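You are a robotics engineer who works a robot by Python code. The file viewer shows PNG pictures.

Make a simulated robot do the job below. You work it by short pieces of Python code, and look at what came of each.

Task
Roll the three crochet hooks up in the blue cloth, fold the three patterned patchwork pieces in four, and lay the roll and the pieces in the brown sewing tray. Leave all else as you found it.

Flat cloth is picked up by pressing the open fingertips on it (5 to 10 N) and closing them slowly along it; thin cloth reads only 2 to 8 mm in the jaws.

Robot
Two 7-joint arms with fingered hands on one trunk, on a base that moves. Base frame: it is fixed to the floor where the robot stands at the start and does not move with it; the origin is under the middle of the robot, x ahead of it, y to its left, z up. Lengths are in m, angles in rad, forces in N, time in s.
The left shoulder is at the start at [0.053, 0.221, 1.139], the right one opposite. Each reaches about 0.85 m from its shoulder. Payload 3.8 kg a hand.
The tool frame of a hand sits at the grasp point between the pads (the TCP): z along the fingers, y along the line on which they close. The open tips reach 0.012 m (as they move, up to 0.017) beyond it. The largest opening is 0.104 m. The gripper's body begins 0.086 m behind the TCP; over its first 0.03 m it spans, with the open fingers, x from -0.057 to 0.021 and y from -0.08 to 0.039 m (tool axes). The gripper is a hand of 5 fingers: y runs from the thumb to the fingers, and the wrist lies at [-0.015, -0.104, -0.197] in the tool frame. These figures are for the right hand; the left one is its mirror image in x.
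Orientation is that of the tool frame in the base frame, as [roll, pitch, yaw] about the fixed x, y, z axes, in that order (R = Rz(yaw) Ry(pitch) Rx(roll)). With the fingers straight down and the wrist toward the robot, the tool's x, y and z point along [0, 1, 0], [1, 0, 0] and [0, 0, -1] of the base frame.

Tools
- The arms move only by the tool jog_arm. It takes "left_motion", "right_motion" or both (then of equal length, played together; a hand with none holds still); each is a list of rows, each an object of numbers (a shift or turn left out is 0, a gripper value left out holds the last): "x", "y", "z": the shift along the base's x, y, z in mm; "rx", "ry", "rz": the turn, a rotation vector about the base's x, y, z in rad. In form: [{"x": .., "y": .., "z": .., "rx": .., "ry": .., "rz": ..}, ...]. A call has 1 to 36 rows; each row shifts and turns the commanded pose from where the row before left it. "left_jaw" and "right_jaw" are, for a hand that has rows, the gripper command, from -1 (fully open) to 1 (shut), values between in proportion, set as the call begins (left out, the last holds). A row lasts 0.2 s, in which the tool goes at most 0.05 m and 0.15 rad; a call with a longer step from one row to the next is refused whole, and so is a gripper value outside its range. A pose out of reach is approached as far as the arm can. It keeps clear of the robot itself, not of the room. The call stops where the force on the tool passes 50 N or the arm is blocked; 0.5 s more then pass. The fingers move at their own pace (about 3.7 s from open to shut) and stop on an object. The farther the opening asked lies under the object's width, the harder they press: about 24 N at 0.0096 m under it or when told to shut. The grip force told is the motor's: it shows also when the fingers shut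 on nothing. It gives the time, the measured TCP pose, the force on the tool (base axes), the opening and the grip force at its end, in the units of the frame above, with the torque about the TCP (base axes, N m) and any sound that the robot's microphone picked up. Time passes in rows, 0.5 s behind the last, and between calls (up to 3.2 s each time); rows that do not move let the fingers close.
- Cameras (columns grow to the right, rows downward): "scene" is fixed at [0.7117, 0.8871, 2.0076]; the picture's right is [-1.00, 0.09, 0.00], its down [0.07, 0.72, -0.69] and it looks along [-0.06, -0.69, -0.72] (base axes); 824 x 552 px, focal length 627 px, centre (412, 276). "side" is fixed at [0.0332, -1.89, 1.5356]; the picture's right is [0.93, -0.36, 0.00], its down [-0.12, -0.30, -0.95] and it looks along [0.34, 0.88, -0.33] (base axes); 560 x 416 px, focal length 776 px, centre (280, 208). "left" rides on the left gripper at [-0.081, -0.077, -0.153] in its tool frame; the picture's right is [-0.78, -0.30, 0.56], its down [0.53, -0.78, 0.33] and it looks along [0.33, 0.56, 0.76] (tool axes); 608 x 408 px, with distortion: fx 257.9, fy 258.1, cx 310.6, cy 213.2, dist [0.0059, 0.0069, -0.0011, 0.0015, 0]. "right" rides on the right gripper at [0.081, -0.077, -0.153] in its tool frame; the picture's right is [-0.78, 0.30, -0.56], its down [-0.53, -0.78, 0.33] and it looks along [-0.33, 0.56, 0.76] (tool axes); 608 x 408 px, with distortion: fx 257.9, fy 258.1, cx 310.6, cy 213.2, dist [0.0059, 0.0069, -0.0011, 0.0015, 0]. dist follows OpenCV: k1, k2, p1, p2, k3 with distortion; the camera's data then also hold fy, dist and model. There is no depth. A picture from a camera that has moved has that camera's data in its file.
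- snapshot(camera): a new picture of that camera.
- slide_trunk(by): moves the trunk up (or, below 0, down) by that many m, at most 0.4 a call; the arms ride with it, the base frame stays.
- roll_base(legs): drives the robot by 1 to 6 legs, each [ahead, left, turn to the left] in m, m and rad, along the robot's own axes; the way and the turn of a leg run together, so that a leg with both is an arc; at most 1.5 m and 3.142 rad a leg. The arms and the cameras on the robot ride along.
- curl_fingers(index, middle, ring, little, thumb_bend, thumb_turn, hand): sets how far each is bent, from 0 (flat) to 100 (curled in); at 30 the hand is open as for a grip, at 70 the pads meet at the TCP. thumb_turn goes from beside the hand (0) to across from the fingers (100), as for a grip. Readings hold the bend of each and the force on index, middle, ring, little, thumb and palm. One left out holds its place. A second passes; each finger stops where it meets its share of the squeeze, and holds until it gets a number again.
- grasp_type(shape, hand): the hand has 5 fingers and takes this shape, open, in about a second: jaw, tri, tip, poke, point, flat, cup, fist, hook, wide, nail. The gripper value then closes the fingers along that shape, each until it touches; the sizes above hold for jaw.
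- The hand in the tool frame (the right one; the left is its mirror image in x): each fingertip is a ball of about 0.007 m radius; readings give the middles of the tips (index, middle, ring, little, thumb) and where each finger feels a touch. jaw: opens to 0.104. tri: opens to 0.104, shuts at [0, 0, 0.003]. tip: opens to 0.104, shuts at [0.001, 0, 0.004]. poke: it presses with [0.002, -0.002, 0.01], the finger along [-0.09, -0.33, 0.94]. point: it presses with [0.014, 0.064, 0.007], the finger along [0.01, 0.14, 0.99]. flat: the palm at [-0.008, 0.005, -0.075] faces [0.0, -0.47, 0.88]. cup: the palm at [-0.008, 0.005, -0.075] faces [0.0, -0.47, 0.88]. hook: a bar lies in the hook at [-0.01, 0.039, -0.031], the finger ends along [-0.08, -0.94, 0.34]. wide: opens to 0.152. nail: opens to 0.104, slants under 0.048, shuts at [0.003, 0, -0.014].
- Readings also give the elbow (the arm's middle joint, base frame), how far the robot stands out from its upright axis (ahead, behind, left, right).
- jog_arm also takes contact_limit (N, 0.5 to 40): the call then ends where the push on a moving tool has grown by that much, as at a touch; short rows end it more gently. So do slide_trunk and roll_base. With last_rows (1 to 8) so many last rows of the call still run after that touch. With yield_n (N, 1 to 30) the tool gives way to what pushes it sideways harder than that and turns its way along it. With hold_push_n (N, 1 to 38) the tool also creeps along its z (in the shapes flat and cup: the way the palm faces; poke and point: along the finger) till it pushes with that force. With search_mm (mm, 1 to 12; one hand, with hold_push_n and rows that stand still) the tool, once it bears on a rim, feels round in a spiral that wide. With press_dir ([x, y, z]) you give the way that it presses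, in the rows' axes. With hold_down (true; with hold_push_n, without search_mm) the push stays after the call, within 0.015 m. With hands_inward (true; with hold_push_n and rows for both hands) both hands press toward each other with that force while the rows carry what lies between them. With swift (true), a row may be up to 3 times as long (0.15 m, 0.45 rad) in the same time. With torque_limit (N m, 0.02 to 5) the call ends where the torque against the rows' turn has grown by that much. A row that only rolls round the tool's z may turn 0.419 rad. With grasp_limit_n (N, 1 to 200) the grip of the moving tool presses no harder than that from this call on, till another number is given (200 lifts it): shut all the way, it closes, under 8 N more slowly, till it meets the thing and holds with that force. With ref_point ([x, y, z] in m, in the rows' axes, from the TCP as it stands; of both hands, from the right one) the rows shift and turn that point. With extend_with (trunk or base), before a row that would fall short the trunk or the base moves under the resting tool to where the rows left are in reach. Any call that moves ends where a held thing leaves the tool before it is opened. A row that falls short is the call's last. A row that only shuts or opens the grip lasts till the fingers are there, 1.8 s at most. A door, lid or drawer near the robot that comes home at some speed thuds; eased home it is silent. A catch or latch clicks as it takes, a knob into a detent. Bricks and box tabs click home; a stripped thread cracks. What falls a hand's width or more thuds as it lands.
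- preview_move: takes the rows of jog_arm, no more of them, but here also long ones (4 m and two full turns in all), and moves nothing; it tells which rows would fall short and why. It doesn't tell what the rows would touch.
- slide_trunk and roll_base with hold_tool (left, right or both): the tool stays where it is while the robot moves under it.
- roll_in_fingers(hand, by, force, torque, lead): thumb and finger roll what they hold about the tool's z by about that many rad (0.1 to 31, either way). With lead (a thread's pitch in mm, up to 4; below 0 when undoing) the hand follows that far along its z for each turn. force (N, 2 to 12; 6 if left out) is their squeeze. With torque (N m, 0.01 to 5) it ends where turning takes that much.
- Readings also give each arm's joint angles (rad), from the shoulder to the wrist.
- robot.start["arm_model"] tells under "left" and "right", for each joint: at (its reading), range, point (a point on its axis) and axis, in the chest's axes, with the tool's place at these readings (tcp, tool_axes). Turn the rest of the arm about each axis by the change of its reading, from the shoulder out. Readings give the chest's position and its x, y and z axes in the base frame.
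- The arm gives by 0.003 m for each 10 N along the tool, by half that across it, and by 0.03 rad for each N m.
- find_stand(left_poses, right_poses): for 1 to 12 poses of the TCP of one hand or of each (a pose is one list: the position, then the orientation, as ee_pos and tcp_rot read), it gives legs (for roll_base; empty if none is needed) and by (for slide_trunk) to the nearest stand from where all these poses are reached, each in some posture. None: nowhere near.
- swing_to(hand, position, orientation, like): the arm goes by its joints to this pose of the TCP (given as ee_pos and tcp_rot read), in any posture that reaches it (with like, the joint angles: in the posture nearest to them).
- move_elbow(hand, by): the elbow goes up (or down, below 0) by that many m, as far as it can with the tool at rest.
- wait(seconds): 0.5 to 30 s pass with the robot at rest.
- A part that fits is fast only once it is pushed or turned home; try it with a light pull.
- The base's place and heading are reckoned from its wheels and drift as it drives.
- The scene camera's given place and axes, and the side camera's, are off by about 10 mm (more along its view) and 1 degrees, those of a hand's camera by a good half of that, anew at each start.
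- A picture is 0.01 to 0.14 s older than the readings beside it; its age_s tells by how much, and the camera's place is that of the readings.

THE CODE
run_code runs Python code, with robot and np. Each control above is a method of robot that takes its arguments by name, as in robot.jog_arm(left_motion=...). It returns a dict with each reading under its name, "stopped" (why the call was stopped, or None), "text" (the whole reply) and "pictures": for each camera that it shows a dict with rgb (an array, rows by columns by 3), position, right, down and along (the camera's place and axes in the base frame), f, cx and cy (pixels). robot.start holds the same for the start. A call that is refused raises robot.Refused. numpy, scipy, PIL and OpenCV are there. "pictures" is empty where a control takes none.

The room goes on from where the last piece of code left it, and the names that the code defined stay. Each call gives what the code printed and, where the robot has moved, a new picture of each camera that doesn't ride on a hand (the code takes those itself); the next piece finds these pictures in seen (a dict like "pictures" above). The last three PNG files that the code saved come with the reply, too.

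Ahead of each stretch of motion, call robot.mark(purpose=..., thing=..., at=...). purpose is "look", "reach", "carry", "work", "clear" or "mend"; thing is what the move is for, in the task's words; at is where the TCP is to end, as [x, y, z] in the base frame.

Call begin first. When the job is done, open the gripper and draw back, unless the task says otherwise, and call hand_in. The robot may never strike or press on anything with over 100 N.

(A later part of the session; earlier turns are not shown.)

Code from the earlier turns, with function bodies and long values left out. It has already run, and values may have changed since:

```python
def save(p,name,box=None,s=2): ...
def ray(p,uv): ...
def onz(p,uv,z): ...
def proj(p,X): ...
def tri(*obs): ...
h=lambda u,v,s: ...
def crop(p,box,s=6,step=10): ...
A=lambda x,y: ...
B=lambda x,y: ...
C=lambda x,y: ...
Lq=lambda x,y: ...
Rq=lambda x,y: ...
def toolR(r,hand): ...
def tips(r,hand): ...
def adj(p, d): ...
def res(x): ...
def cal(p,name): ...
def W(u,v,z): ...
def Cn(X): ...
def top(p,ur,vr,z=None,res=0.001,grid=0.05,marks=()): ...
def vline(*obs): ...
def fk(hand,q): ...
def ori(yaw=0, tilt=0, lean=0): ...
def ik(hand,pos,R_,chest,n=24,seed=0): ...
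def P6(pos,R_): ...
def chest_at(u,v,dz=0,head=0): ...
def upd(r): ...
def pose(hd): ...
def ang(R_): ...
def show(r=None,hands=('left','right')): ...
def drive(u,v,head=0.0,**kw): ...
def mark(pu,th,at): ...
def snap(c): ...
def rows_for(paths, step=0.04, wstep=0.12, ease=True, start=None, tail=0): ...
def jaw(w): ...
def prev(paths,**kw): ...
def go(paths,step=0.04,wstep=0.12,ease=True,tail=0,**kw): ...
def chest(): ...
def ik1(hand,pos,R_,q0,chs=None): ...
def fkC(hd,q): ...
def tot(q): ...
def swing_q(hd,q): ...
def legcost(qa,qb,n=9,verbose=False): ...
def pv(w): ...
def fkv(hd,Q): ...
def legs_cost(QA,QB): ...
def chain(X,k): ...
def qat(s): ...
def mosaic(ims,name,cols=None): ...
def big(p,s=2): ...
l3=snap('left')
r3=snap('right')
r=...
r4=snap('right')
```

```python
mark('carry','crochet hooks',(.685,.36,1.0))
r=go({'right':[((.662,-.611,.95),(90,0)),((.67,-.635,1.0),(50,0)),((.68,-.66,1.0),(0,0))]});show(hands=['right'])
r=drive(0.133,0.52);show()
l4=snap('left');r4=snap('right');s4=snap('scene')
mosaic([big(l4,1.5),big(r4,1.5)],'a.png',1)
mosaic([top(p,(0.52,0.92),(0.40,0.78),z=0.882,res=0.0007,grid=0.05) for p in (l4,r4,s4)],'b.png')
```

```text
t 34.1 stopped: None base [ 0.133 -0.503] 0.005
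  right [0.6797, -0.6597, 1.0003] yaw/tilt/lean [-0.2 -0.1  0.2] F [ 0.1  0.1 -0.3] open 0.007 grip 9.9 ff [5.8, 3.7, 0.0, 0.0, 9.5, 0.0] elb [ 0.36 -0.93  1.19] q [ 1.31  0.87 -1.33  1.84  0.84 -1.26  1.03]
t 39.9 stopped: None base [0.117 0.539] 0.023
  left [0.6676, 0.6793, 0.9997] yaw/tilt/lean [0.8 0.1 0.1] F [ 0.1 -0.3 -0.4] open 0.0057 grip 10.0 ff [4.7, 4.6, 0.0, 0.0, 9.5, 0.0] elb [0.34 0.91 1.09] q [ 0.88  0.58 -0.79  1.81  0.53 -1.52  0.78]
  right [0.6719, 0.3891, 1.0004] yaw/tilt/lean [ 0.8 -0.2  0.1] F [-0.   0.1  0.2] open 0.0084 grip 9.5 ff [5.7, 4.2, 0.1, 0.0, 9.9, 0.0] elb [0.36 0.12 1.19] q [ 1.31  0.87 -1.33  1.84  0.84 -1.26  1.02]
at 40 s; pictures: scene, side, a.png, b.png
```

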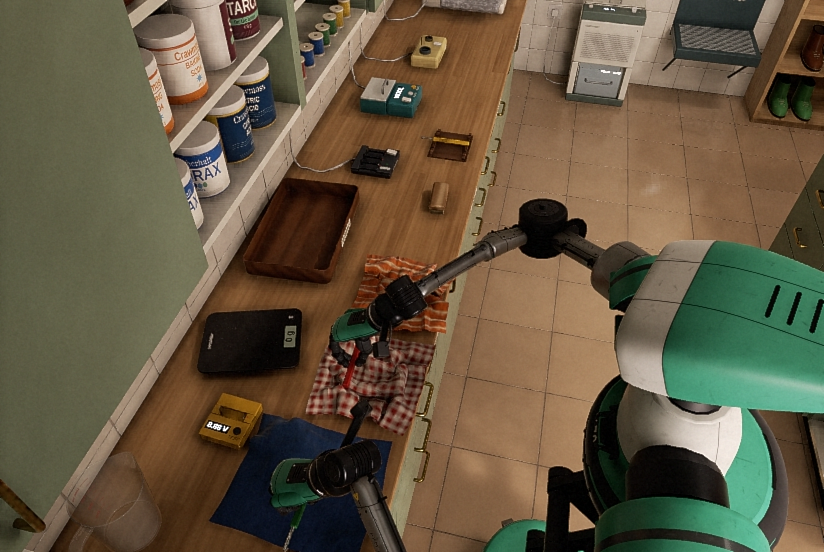

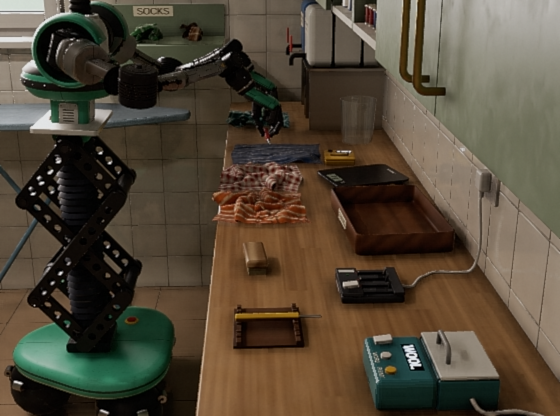

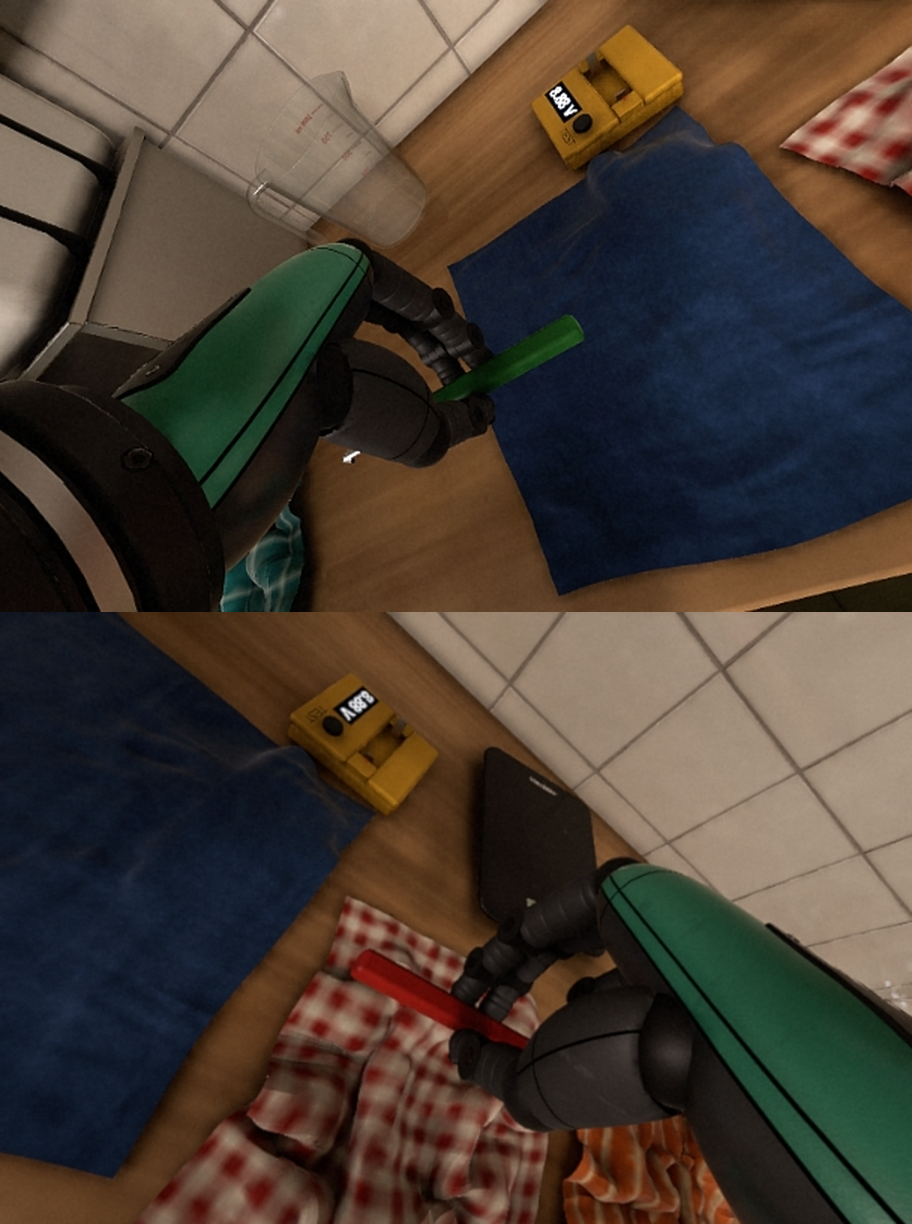

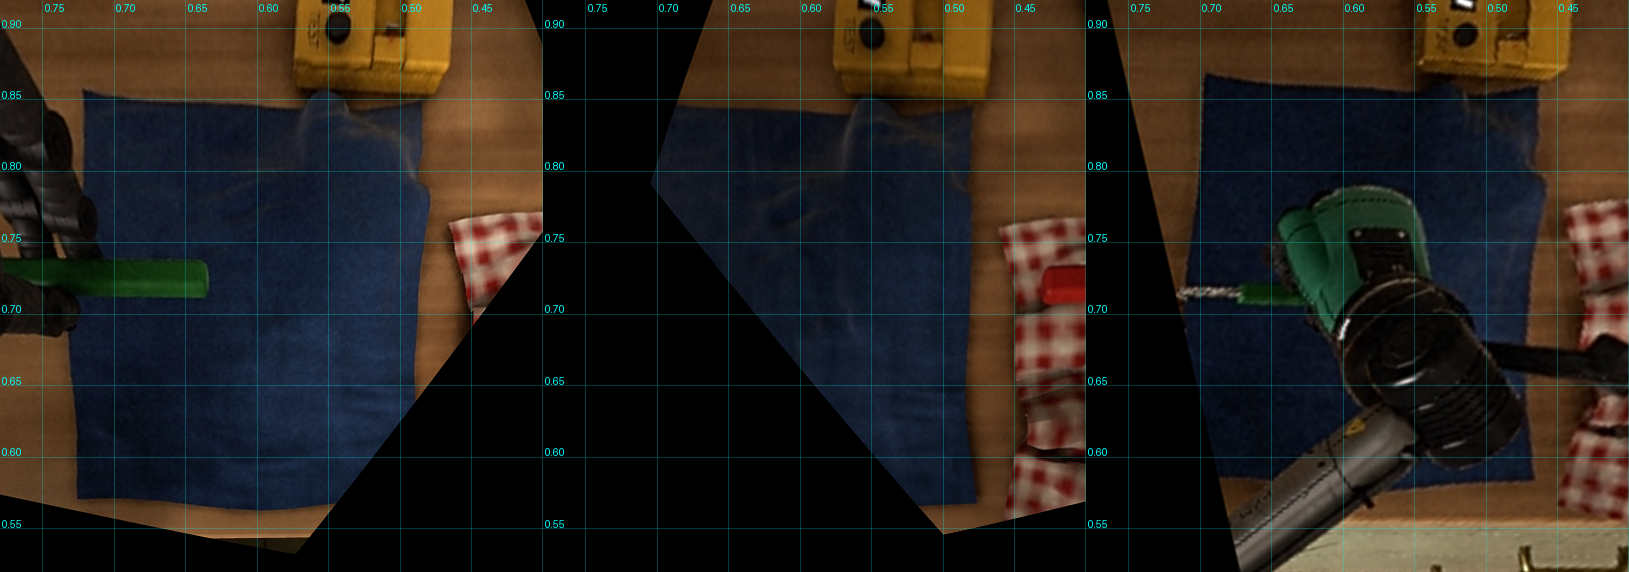

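```python
mark('carry','green crochet hook',(.685,.595,.895))
go({'left':[((.683,.605,.945),(0,0)),((.685,.595,.905),(0,0))]},step=0.035)
r=upd(robot.jog_arm(left_motion=[{'z':-3}]*6,contact_limit=1.5));show(hands=['left'])
l5=snap('left');r5=snap('right')
mosaic([big(l5,1.5),big(r5,1.5)],'a.png',1)
```

```text
t 44.0 stopped: stopped in row 5 (left hand): the force on the tool changed by as much as was asked; the commanded pose now lies on the row's line, as far along as the tool got base [0.117 0.538] 0.023
  left [0.686, 0.5948, 0.896] yaw/tilt/lean [-0.2  0.  -0. ] F [ 0.  -0.1  1. ] open 0.0051 grip 10.0 ff [6.0, 4.6, 0.0, 0.0, 10.6, 0.1] elb [0.35 0.84 1.05] q [ 0.83  0.34 -0.95  1.52  0.32 -1.32  0.86]
at 44 s; pictures: scene, side, a.png
```

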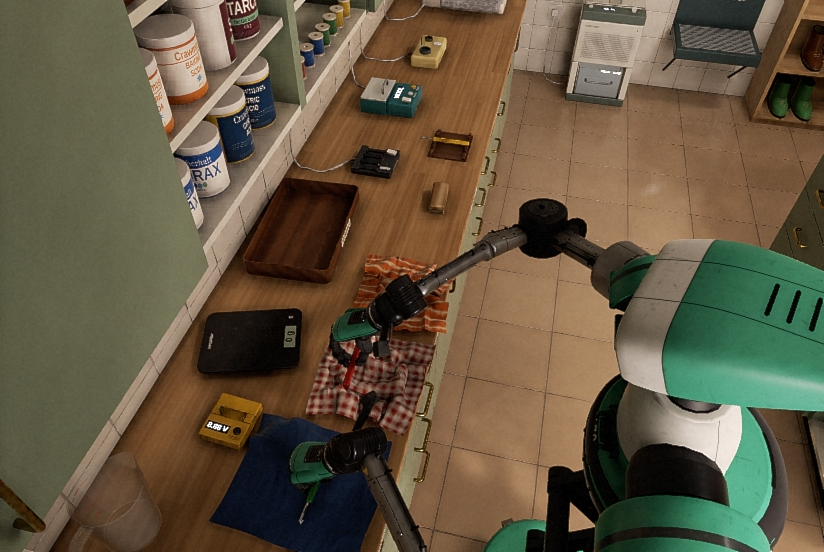

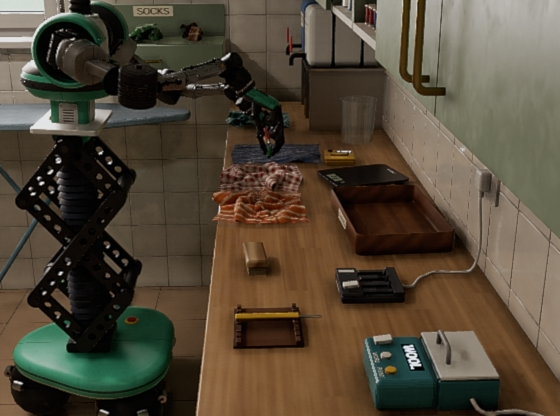

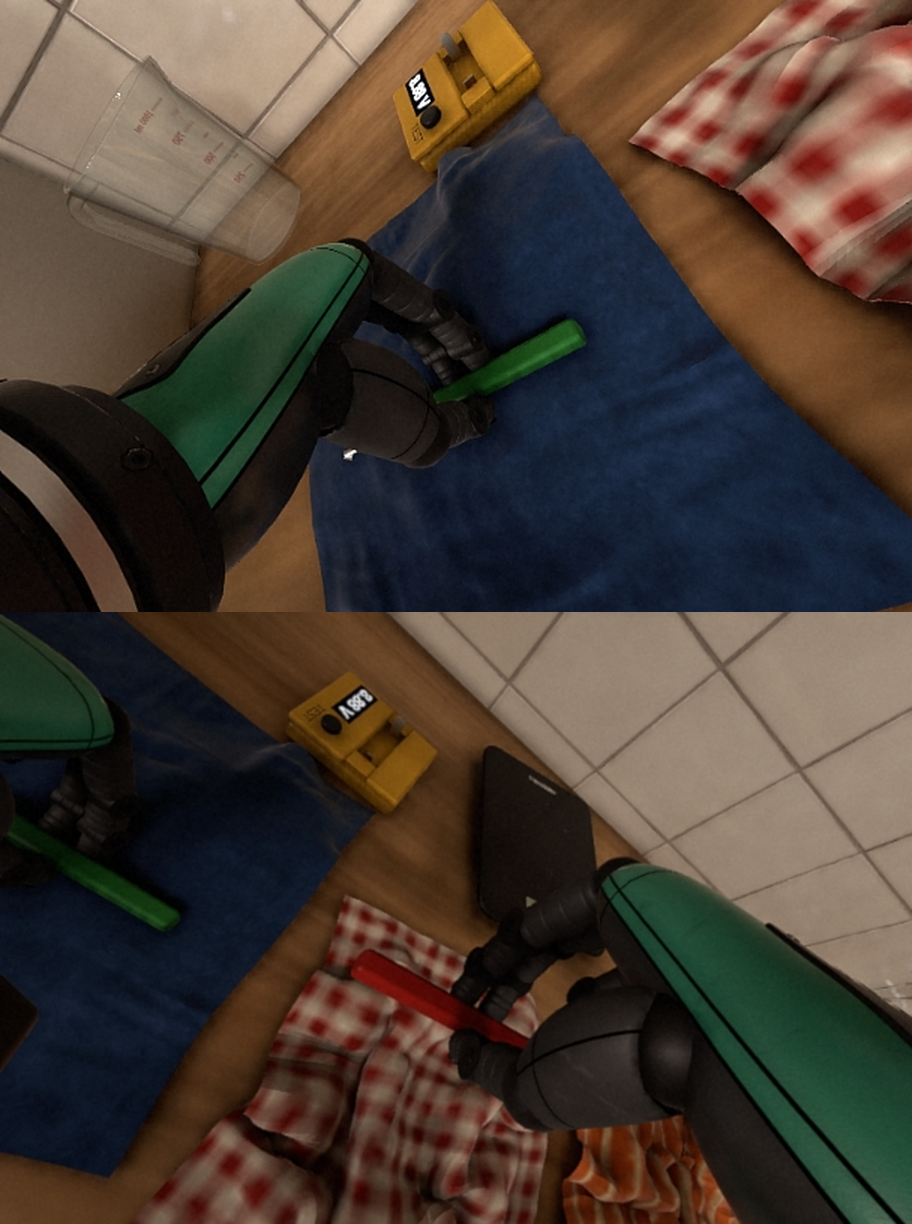

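```python
mark('clear','green crochet hook',(.66,.84,1.0))
upd(robot.jog_arm(left_motion=[{'z':1},{'z':0.5},{'z':0.5}],left_jaw=jaw(.026)));show(hands=['left'])
mark('carry','red crochet hook',(.665,.612,.92))
pl={'left':[((.686,.60,.94),(0,0)),((.67,.74,1.0),(-10,0)),((.65,.84,1.0),(-20,0)),((.65,.845,1.0),(-20,0))],
    'right':[((.672,.39,1.0),(0,0)),((.668,.49,.98),(0,15)),((.665,.60,.94),(0,28)),((.665,.612,.92),(0,30))]}
pr=prev(pl)
if 'every row' in pr['text']:
    go(pl);show()
    l5=snap('left');r5=snap('right')
    mosaic([big(l5,1.5),big(r5,1.5)],'a.png',1)
    mosaic([top(p,(0.6,0.78),(0.48,0.74),z=0.889,res=0.0004,grid=0.02) for p in (l5,r5)],'b.png')
```

```text
t 45.1 stopped: None base [0.117 0.538] 0.023
  left [0.6853, 0.5945, 0.8979] yaw/tilt/lean [-0.2 -0.1  0. ] F [-0.2 -0.4 -0.3] open 0.0262 grip 0.1 ff [0.1, 0.0, 0.0, 0.0, 0.1, 0.0] elb [0.35 0.84 1.05] q [ 0.83  0.34 -0.94  1.53  0.32 -1.33  0.86]
11 rows: every row is in reach
left fingertips at the last pose, as now bent (base frame): [[0.896, 0.574, 0.995], [0.906, 0.589, 0.995], [0.896, 0.618, 1.056], [0.901, 0.628, 1.061], [0.868, 0.607, 0.996]]
right fingertips at the last pose, as now bent (base frame): [[0.839, 0.373, 0.921], [0.834, 0.357, 0.923], [0.784, 0.357, 0.975], [0.777, 0.346, 0.978], [0.818, 0.372, 0.911]]
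t 48.5 stopped: None base [0.117 0.538] 0.023
  left [0.6495, 0.8447, 0.9999] yaw/tilt/lean [-19.8   0.2   0. ] F [ 0.1 -0.5 -0.3] open 0.0262 grip 0.0 ff [0.0, 0.0, 0.0, 0.0, 0.0, 0.0] elb [0.25 1.   1.13] q [ 0.68  1.02 -0.51  1.77  1.11 -1.18  0.09]
  right [0.6658, 0.613, 0.9197] yaw/tilt/lean [-0.  30.1  0. ] F [-0.8  0.5 -0.5] open 0.0084 grip 10.4 ff [5.7, 4.2, 0.1, 0.0, 10.0, 0.0] elb [0.4  0.28 1.1 ] q [ 1.11  0.24 -1.62  1.59 -0.12 -1.38  1.65]
at 49 s; pictures: scene, side, a.png, b.png
```

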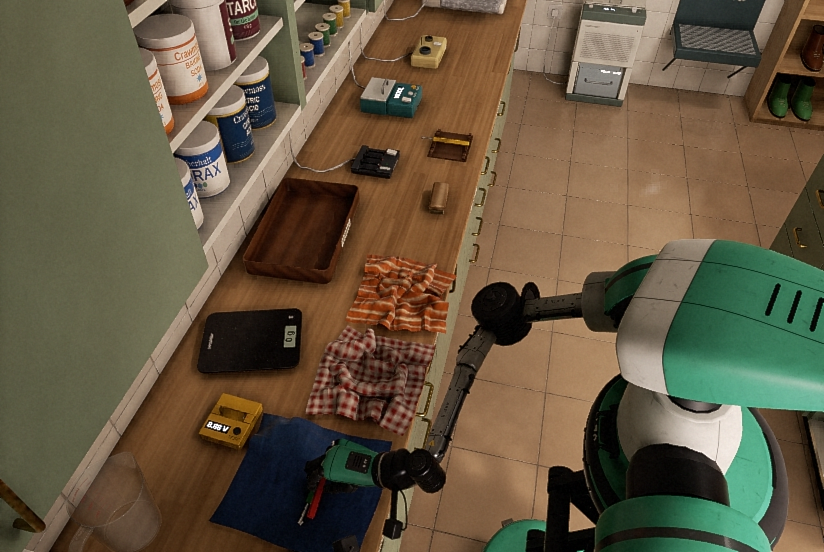

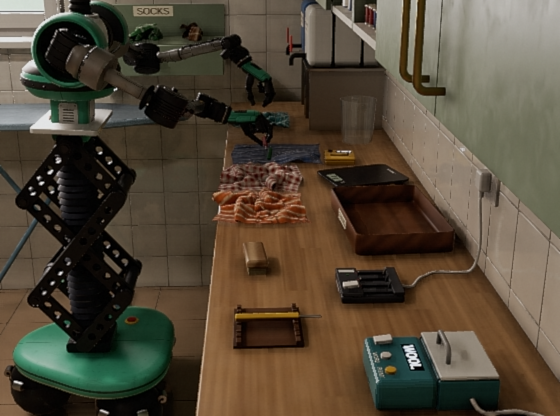

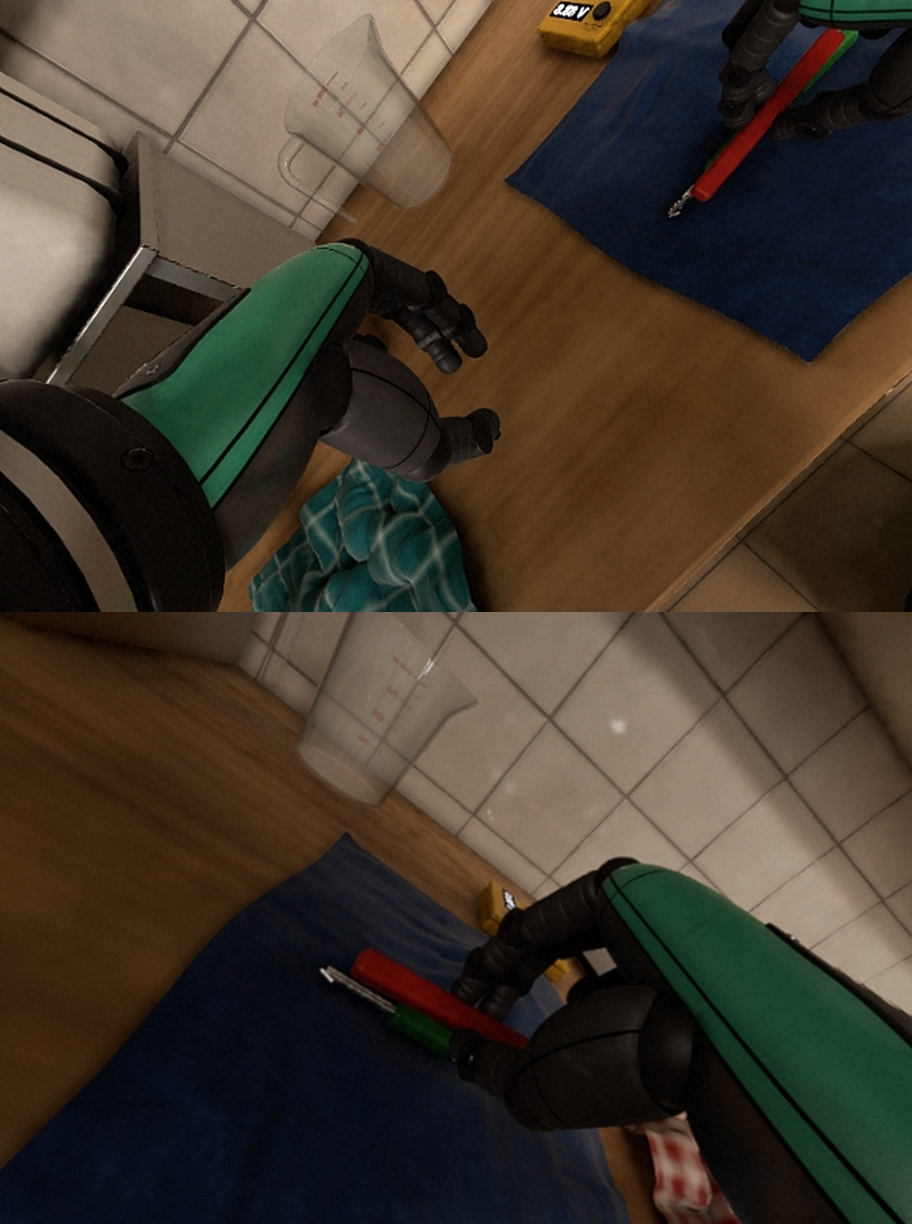

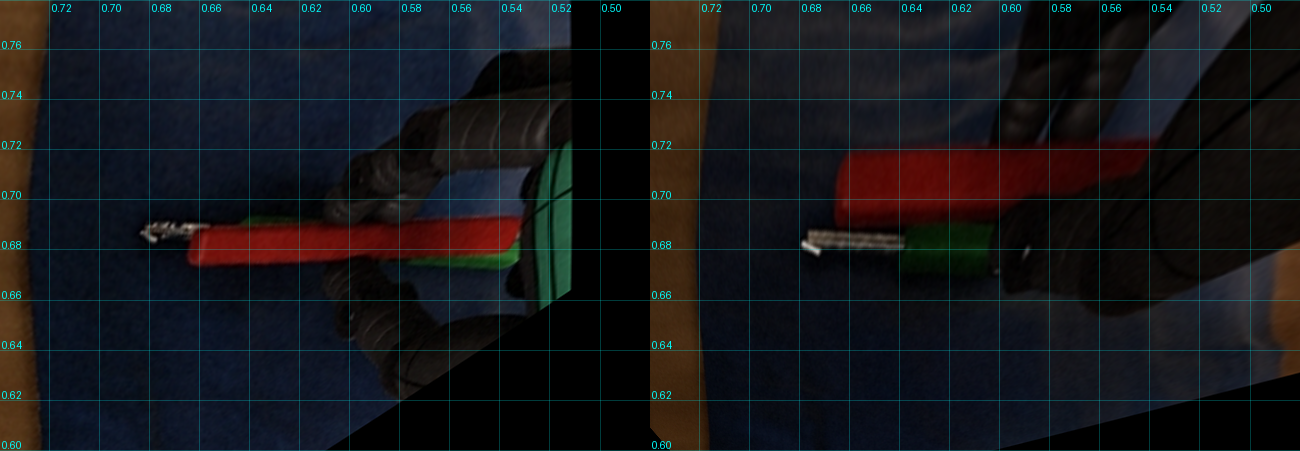

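```python
mark('carry','red crochet hook',(.665,.613,.9))
r=go({'right':[((.665,.613,.909),(-4,30)),((.665,.613,.894),(-4,30))]},step=0.004,wstep=0.03,ease=False,contact_limit=1.5);show(hands=['right'])
mark('clear','red crochet hook',(.665,.613,.91))
upd(robot.jog_arm(right_motion=[{'z':1},{'z':2},{'z':3}],right_jaw=jaw(.024)));show(hands=['right'])
l5=snap('left');r5=snap('right')
mosaic([big(l5,1.5),big(r5,1.5)],'a.png',1)
mosaic([top(p,(0.6,0.78),(0.48,0.74),z=0.889,res=0.0004,grid=0.02) for p in (l5,r5)],'b.png')
```

```text
>> stopped in row 7 (right hand): the force on the tool changed by as much as was asked; the commanded pose now lies on the row's line, as far along as the tool got []
t 50.7 stopped: stopped in row 7 (right hand): the force on the tool changed by as much as was asked; the commanded pose now lies on the row's line, as far along as the tool got base [0.117 0.538] 0.023
  right [0.6653, 0.6135, 0.8964] yaw/tilt/lean [-3.9 30.  -0. ] F [-0.7  0.1  0. ] open 0.007 grip 10.1 ff [5.1, 4.4, 0.1, 0.1, 10.0, 0.0] elb [0.4  0.3  1.09] q [ 1.06  0.18 -1.62  1.5  -0.16 -1.41  1.7 ]
t 52.0 stopped: None base [0.117 0.538] 0.023
  right [0.6649, 0.6128, 0.9023] yaw/tilt/lean [-4. 30.  0.] F [-0.3  0.1 -0.7] open 0.0265 grip 0.2 ff [0.0, 0.1, 0.1, 0.1, 0.0, 0.0] elb [0.4  0.3  1.09] q [ 1.07  0.18 -1.61  1.51 -0.16 -1.42  1.69]
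at 52 s; pictures: scene, side, a.png, b.png
```

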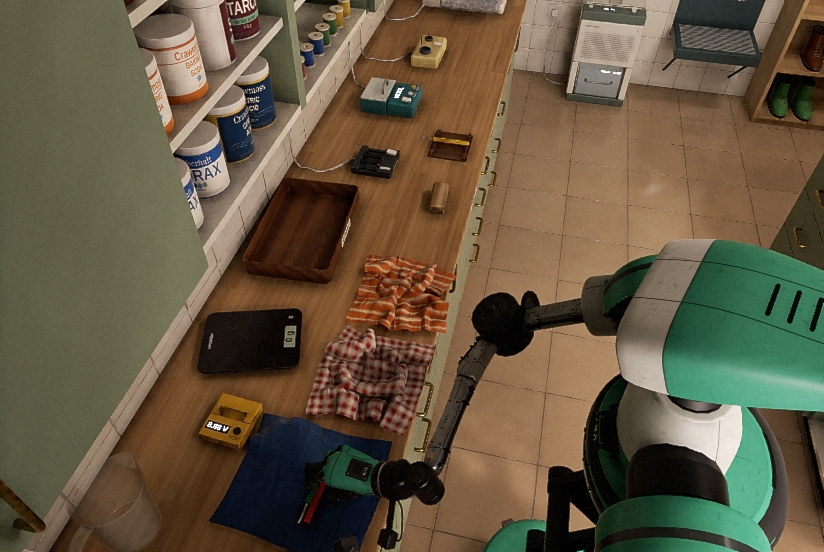

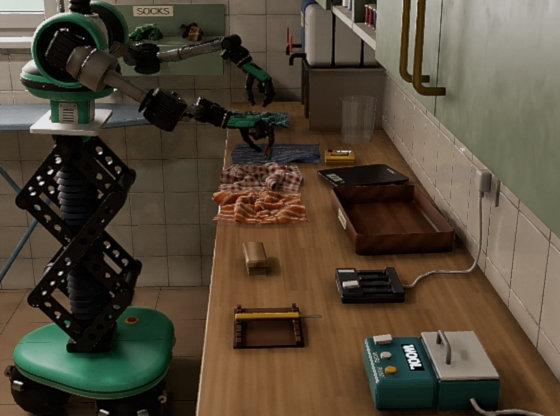

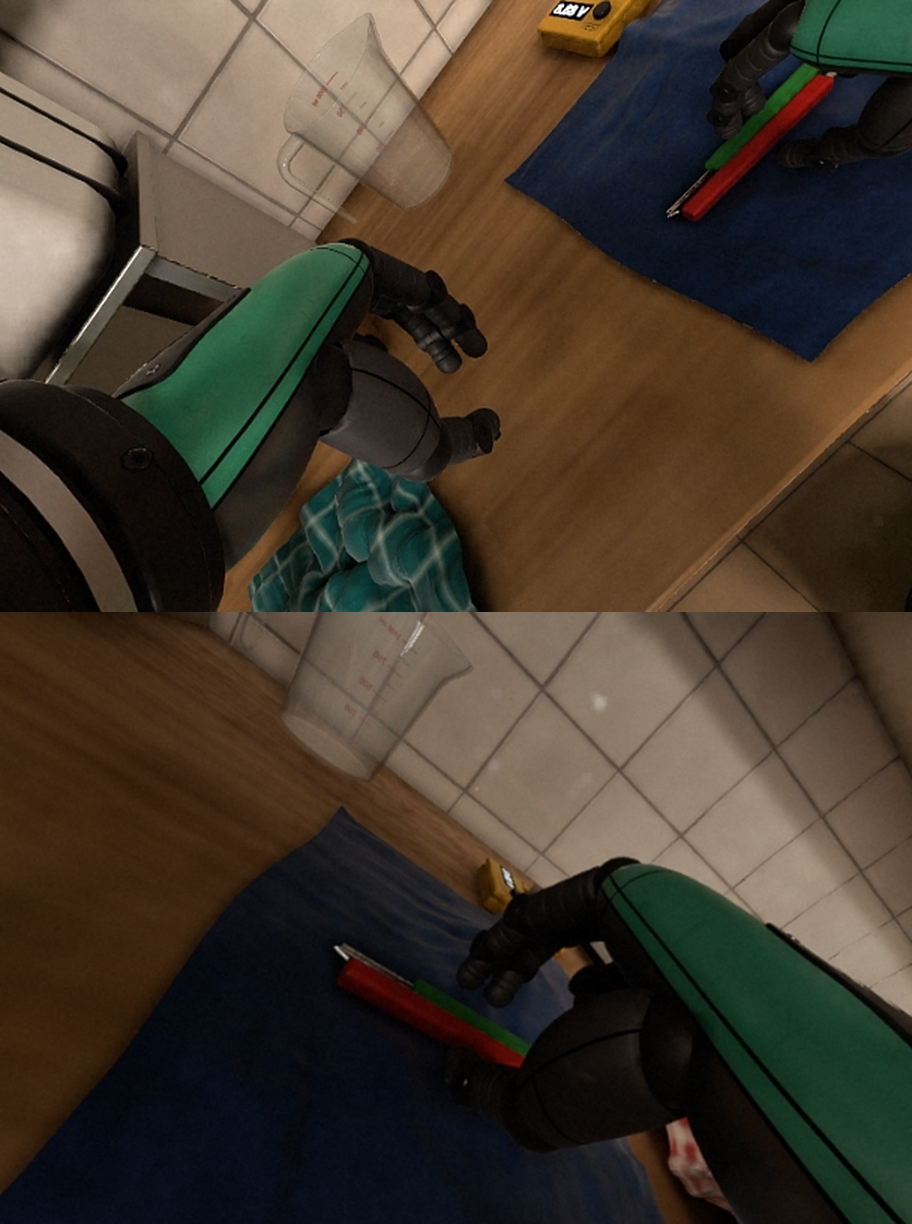

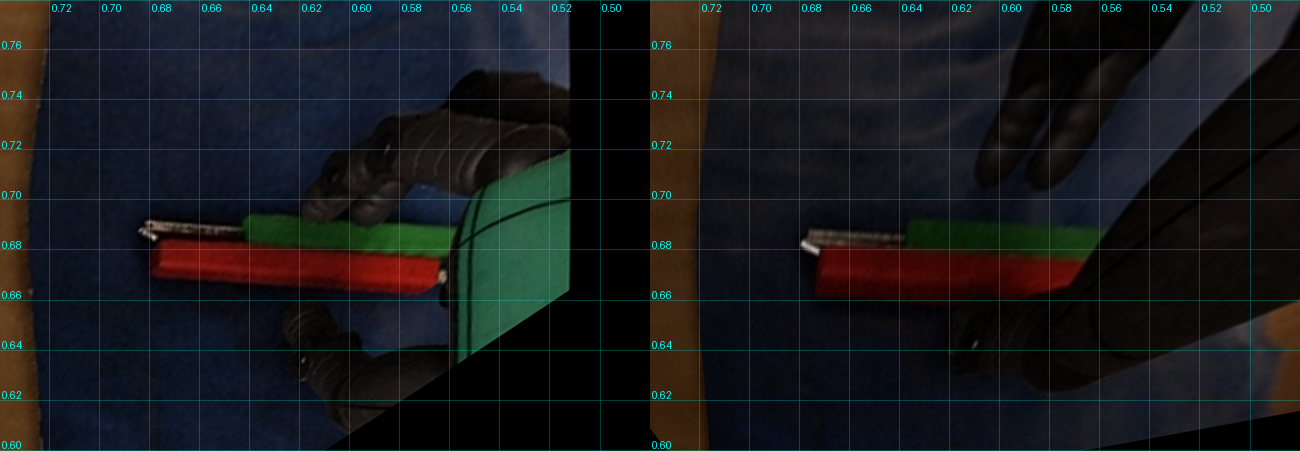

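```python
mark('reach','yellow crochet hook',(.66,-.56,.97))
w=[((.665,.60,.96),(0,25)),((.66,.42,.985),(45,5)),((.655,.20,.975),(90,0))]
pr=prev({'right':w+[((.655,.19,.9),(90,0))]})
if 'every row' in pr['text']:
    go({'right':w});show(hands=['right'])
    s5=snap('scene');l5=snap('left')
    drive(0.125,-0.215,0.02);show()
    r5=snap('right')
    mosaic([big(l5,1.5),big(r5,1.5)],'a.png',1)
    top(r5,(0.57,0.79),(-0.68,-0.46),z=0.900,res=0.0003,grid=0.02).save('b.png')
```

```text
19 rows: every row is in reach
right fingertips at the last pose, as now bent (base frame): [[0.679, -0.008, 0.895], [0.696, -0.013, 0.895], [0.703, -0.042, 0.956], [0.714, -0.048, 0.961], [0.675, -0.049, 0.896]]
t 55.9 stopped: None base [0.117 0.538] 0.023
  right [0.6548, 0.2, 0.9747] yaw/tilt/lean [90.   0.3  0. ] F [-0.3 -0.2 -0.1] open 0.0265 grip 0.2 ff [0.1, 0.0, 0.0, 0.1, 0.0, 0.0] elb [0.34 0.1  1.2 ] q [ 1.36  0.95 -1.35  1.01  2.09 -1.47 -1.56]
t 61.0 stopped: None base [ 0.13  -0.223] 0.023
  left [0.6617, 0.0869, 0.9995] yaw/tilt/lean [-19.5   0.2   0. ] F [ 0.  -0.6 -0.4] open 0.0262 grip 0.1 ff [0.1, 0.0, 0.0, 0.0, 0.0, 0.2] elb [0.26 0.24 1.13] q [ 0.68  1.02 -0.52  1.77  1.11 -1.18  0.09]
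  right [0.6697, -0.5575, 0.9747] yaw/tilt/lean [90.3  0.2  0.1] F [-0.  -0.2 -0.1] open 0.0265 grip 0.1 ff [0.0, 0.1, 0.1, 0.1, 0.1, 0.1] elb [ 0.36 -0.66  1.2 ] q [ 1.36  0.95 -1.35  1.01  2.09 -1.47 -1.56]
at 61 s; pictures: scene, side, a.png, b.png
```

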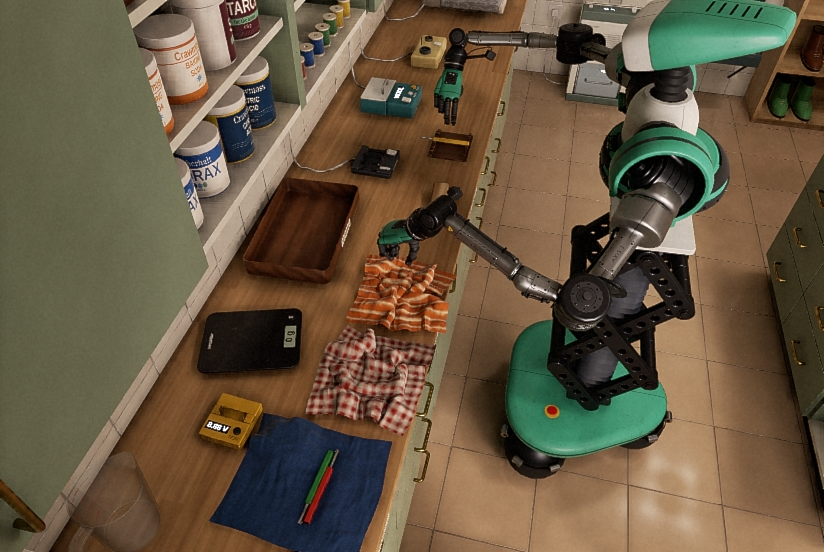

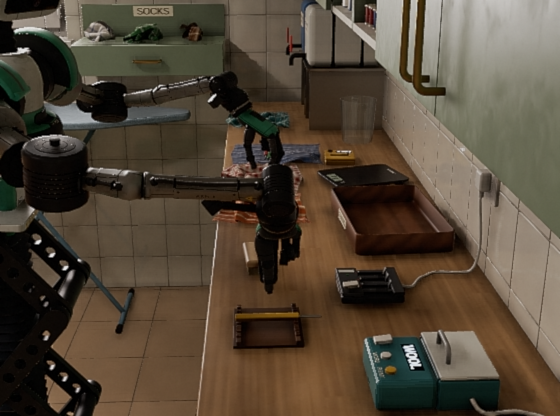

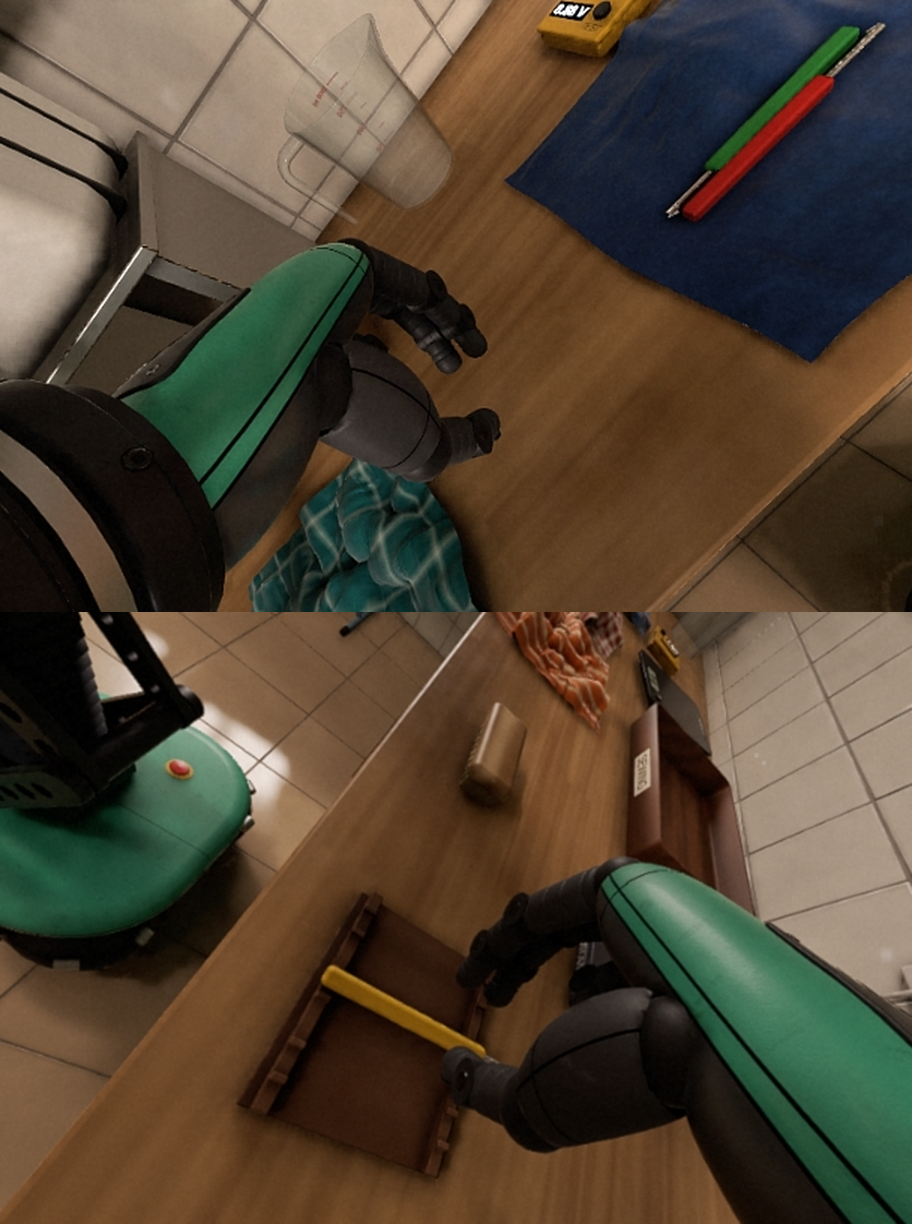

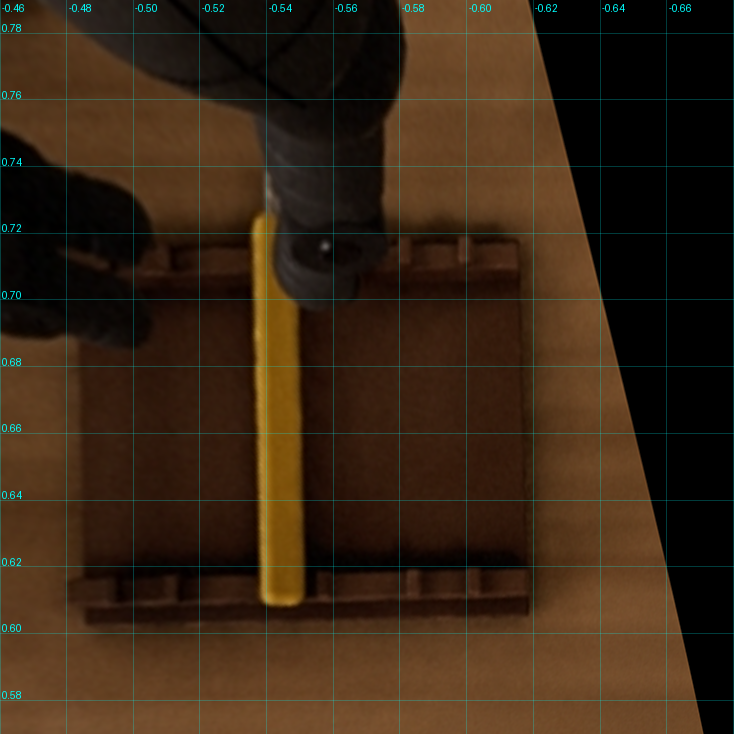

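```python
mark('reach','yellow crochet hook',(.669,-.5435,.904))
go({'right':[((.669,-.5445,.935),(91,0)),((.669,-.5435,.904),(91,0))]},step=0.025);show(hands=['right'])
r=upd(robot.jog_arm(right_motion=[{'x':0}],right_jaw=1,grasp_limit_n=10));show(hands=['right']);print(r['right_fingertips'])
if r['right_opening']>0.004:
    mark('carry','yellow crochet hook',(.65,.60,.97))
    go({'right':[((.669,-.543,.945),(91,0)),((.665,-.37,.975),(45,10)),((.66,-.17,.965),(-2,28))]});show(hands=['right'])
    drive(0.135,0.53,0.0);show()
    l6=snap('left');r6=snap('right')
    mosaic([big(l6,1.5),big(r6,1.5)],'a.png',1)
    mosaic([top(p,(0.54,0.78),(0.48,0.76),z=0.889,res=0.0004,grid=0.02) for p in (l6,r6)],'b.png')
```

```text
t 62.4 stopped: None base [ 0.13  -0.222] 0.023
  right [0.6688, -0.5427, 0.9043] yaw/tilt/lean [90.7  0.2  0.1] F [-0.1 -0.3 -0.2] open 0.0265 grip 0.1 ff [0.0, 0.0, 0.0, 0.1, 0.0, 0.1] elb [ 0.36 -0.64  1.17] q [ 1.23  0.88 -1.34  0.95  2.07 -1.37 -1.64]
t 64.1 stopped: None base [ 0.13  -0.222] 0.023
  right [0.6687, -0.5428, 0.9045] yaw/tilt/lean [90.7  0.1  0.1] F [-0.3 -0.5 -0.2] open 0.0078 grip 10.1 ff [5.0, 3.8, 0.0, 0.0, 8.8, 0.0] elb [ 0.36 -0.64  1.17] q [ 1.23  0.88 -1.34  0.95  2.07 -1.37 -1.64]
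[[0.0078, 0.0086, 0.004], [-0.0082, 0.01, 0.0046], [-0.0248, -0.0075, -0.0597], [-0.0361, -0.0074, -0.0654], [0.0, -0.012, 0.0013]]
t 68.2 stopped: None base [ 0.13  -0.222] 0.023
  right [0.6601, -0.1699, 0.9647] yaw/tilt/lean [-1.6 27.8 -0.3] F [-0.5 -0.1 -0.7] open 0.0078 grip 9.7 ff [5.0, 3.8, 0.0, 0.0, 9.0, 0.1] elb [ 0.41 -0.5   1.09] q [ 1.06  0.33 -1.46  1.78 -0.09 -1.5   1.49]
t 73.0 stopped: None base [0.143 0.509] -0.02
  left [0.6831, 0.7968, 0.9997] yaw/tilt/lean [-22.    0.2   0. ] F [-0.2 -0.7 -0.3] open 0.0262 grip 0.1 ff [0.0, 0.0, 0.0, 0.1, 0.0, 0.0] elb [0.29 0.97 1.13] q [ 0.68  1.02 -0.52  1.77  1.11 -1.18  0.09]
  right [0.6703, 0.5392, 0.9646] yaw/tilt/lean [-4.1 27.8 -0.2] F [-0.5  0.3 -0.6] open 0.0057 grip 9.9 ff [5.2, 3.0, 0.1, 0.0, 8.3, 0.1] elb [0.4  0.22 1.1 ] q [ 1.06  0.33 -1.46  1.78 -0.09 -1.5   1.49]
at 73 s; pictures: scene, side, a.png, b.png
```

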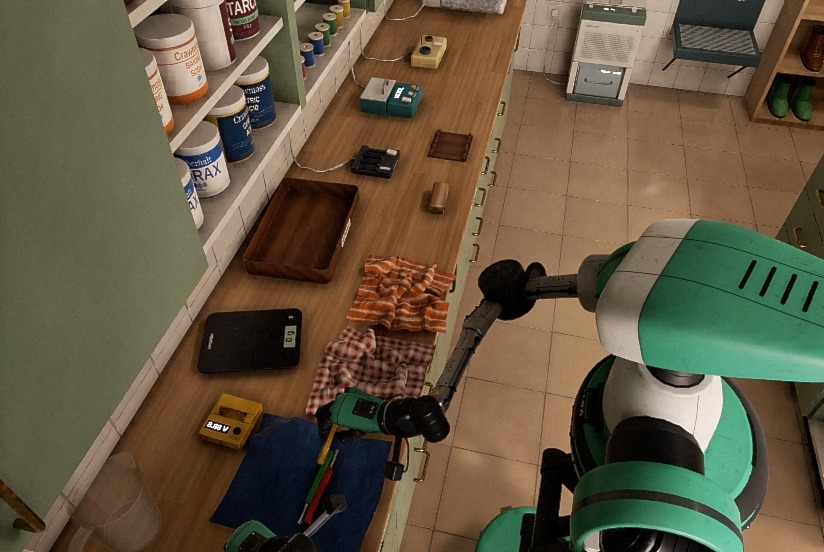

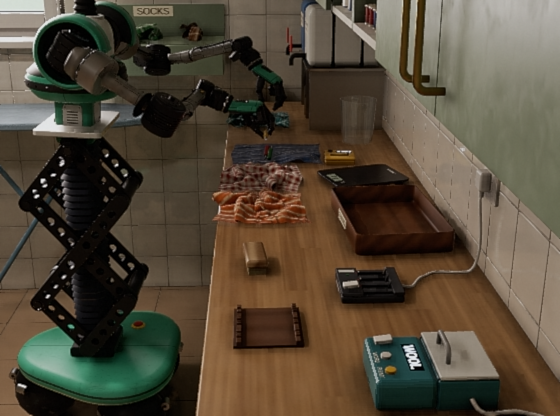

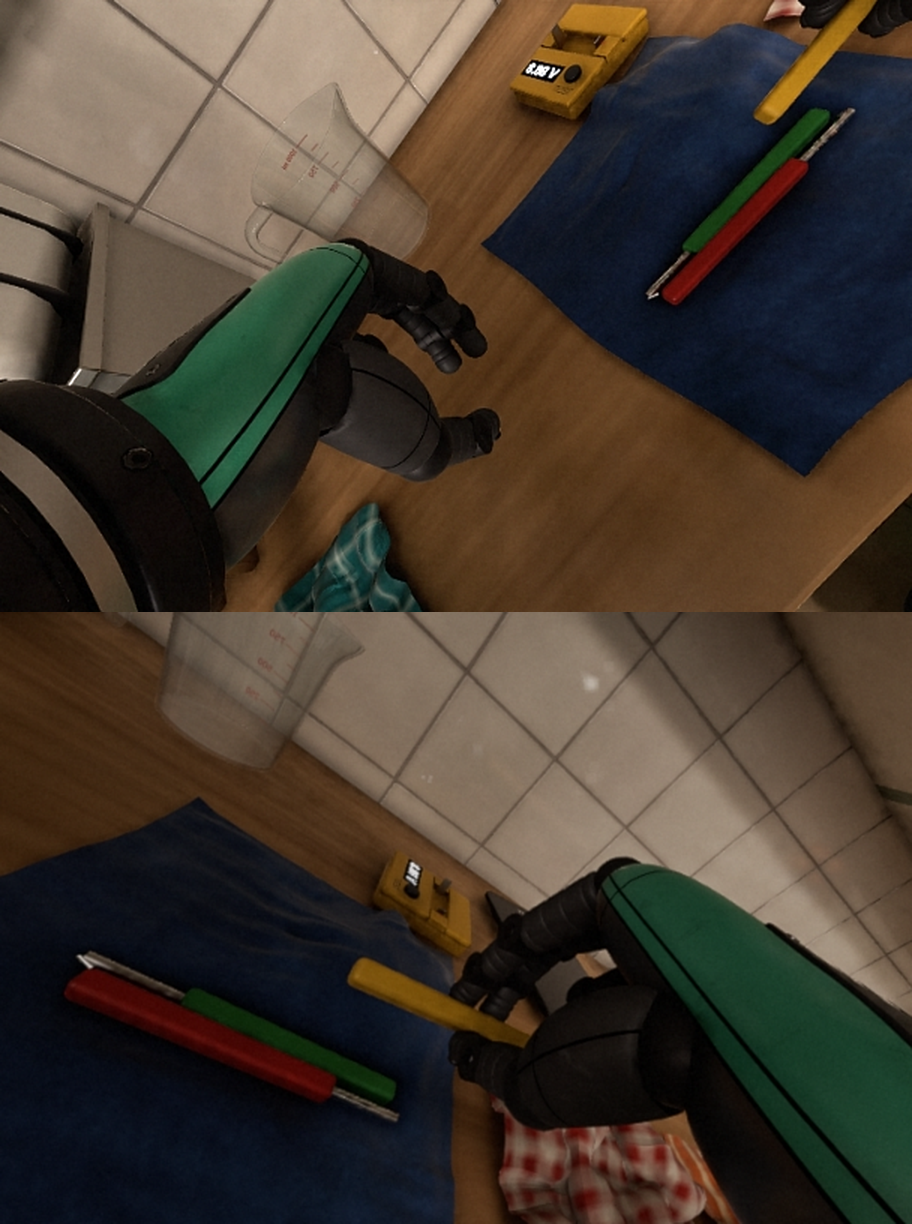

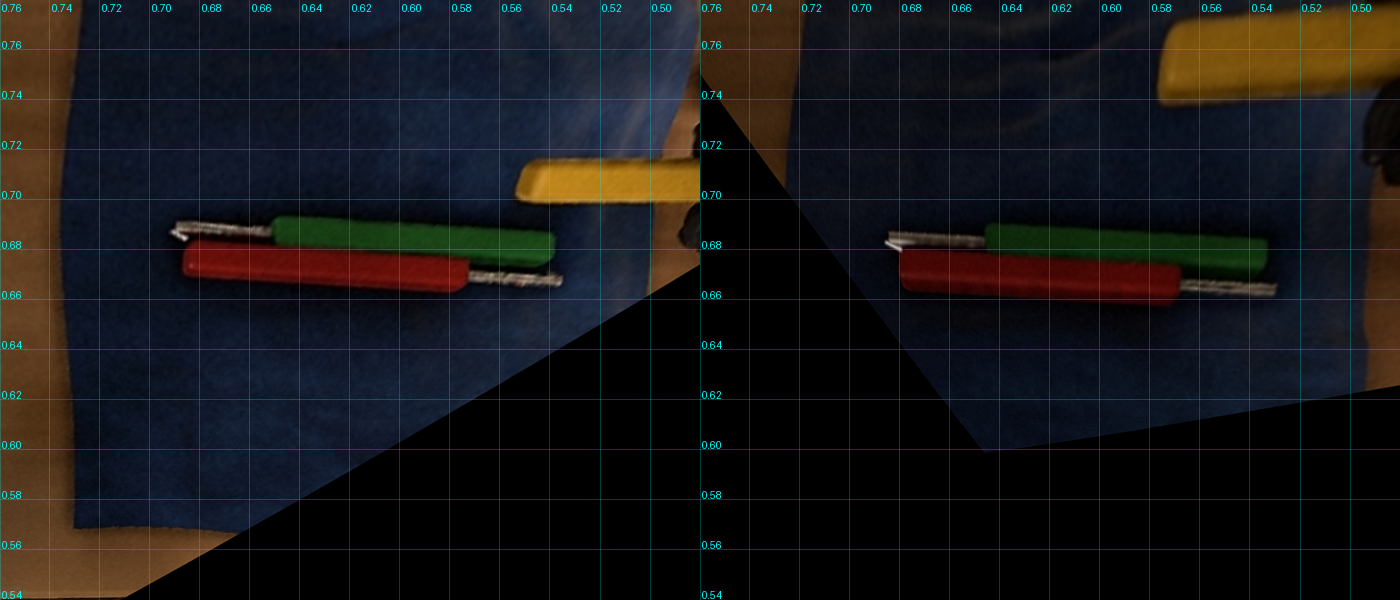

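```python
mark('carry','yellow crochet hook',(.6515,.618,.898))
go({'right':[((.654,.607,.935),(-4,30)),((.6515,.618,.907),(-4,30))]},step=0.03)
r=upd(robot.jog_arm(right_motion=[{'z':-3}]*4,contact_limit=1.5));show(hands=['right'])
mark('clear','yellow crochet hook',(.6515,.618,.905))
upd(robot.jog_arm(right_motion=[{'z':1},{'z':2},{'z':3}],right_jaw=jaw(.026)));show(hands=['right'])
l7=snap('left');r7=snap('right')
mosaic([big(l7,1.5),big(r7,1.5)],'a.png',1)
mosaic([top(p,(0.54,0.78),(0.48,0.76),z=0.889,res=0.0004,grid=0.02) for p in (l7,r7)],'b.png')
```

```text
t 76.1 stopped: stopped in row 4 (right hand): the force on the tool changed by as much as was asked; the commanded pose now lies on the row's line, as far along as the tool got base [0.143 0.509] -0.02
  right [0.6514, 0.6199, 0.896] yaw/tilt/lean [-4.1 29.9  0. ] F [-0.7  0.2  0.8] open 0.0076 grip 10.0 ff [5.7, 3.9, 0.0, 0.0, 10.9, 0.0] elb [0.39 0.3  1.06] q [ 0.96  0.05 -1.58  1.47 -0.26 -1.47  1.64]
t 77.2 stopped: None base [0.143 0.509] -0.02
  right [0.6517, 0.619, 0.9017] yaw/tilt/lean [-4.2 29.9 -0.1] F [-0.4  0.3 -0.6] open 0.0257 grip 0.0 ff [0.0, 0.0, 0.0, 0.0, 0.0, 0.1] elb [0.39 0.3  1.07] q [ 0.96  0.06 -1.57  1.48 -0.26 -1.48  1.62]
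at 77 s; pictures: scene, side, a.png, b.png
```

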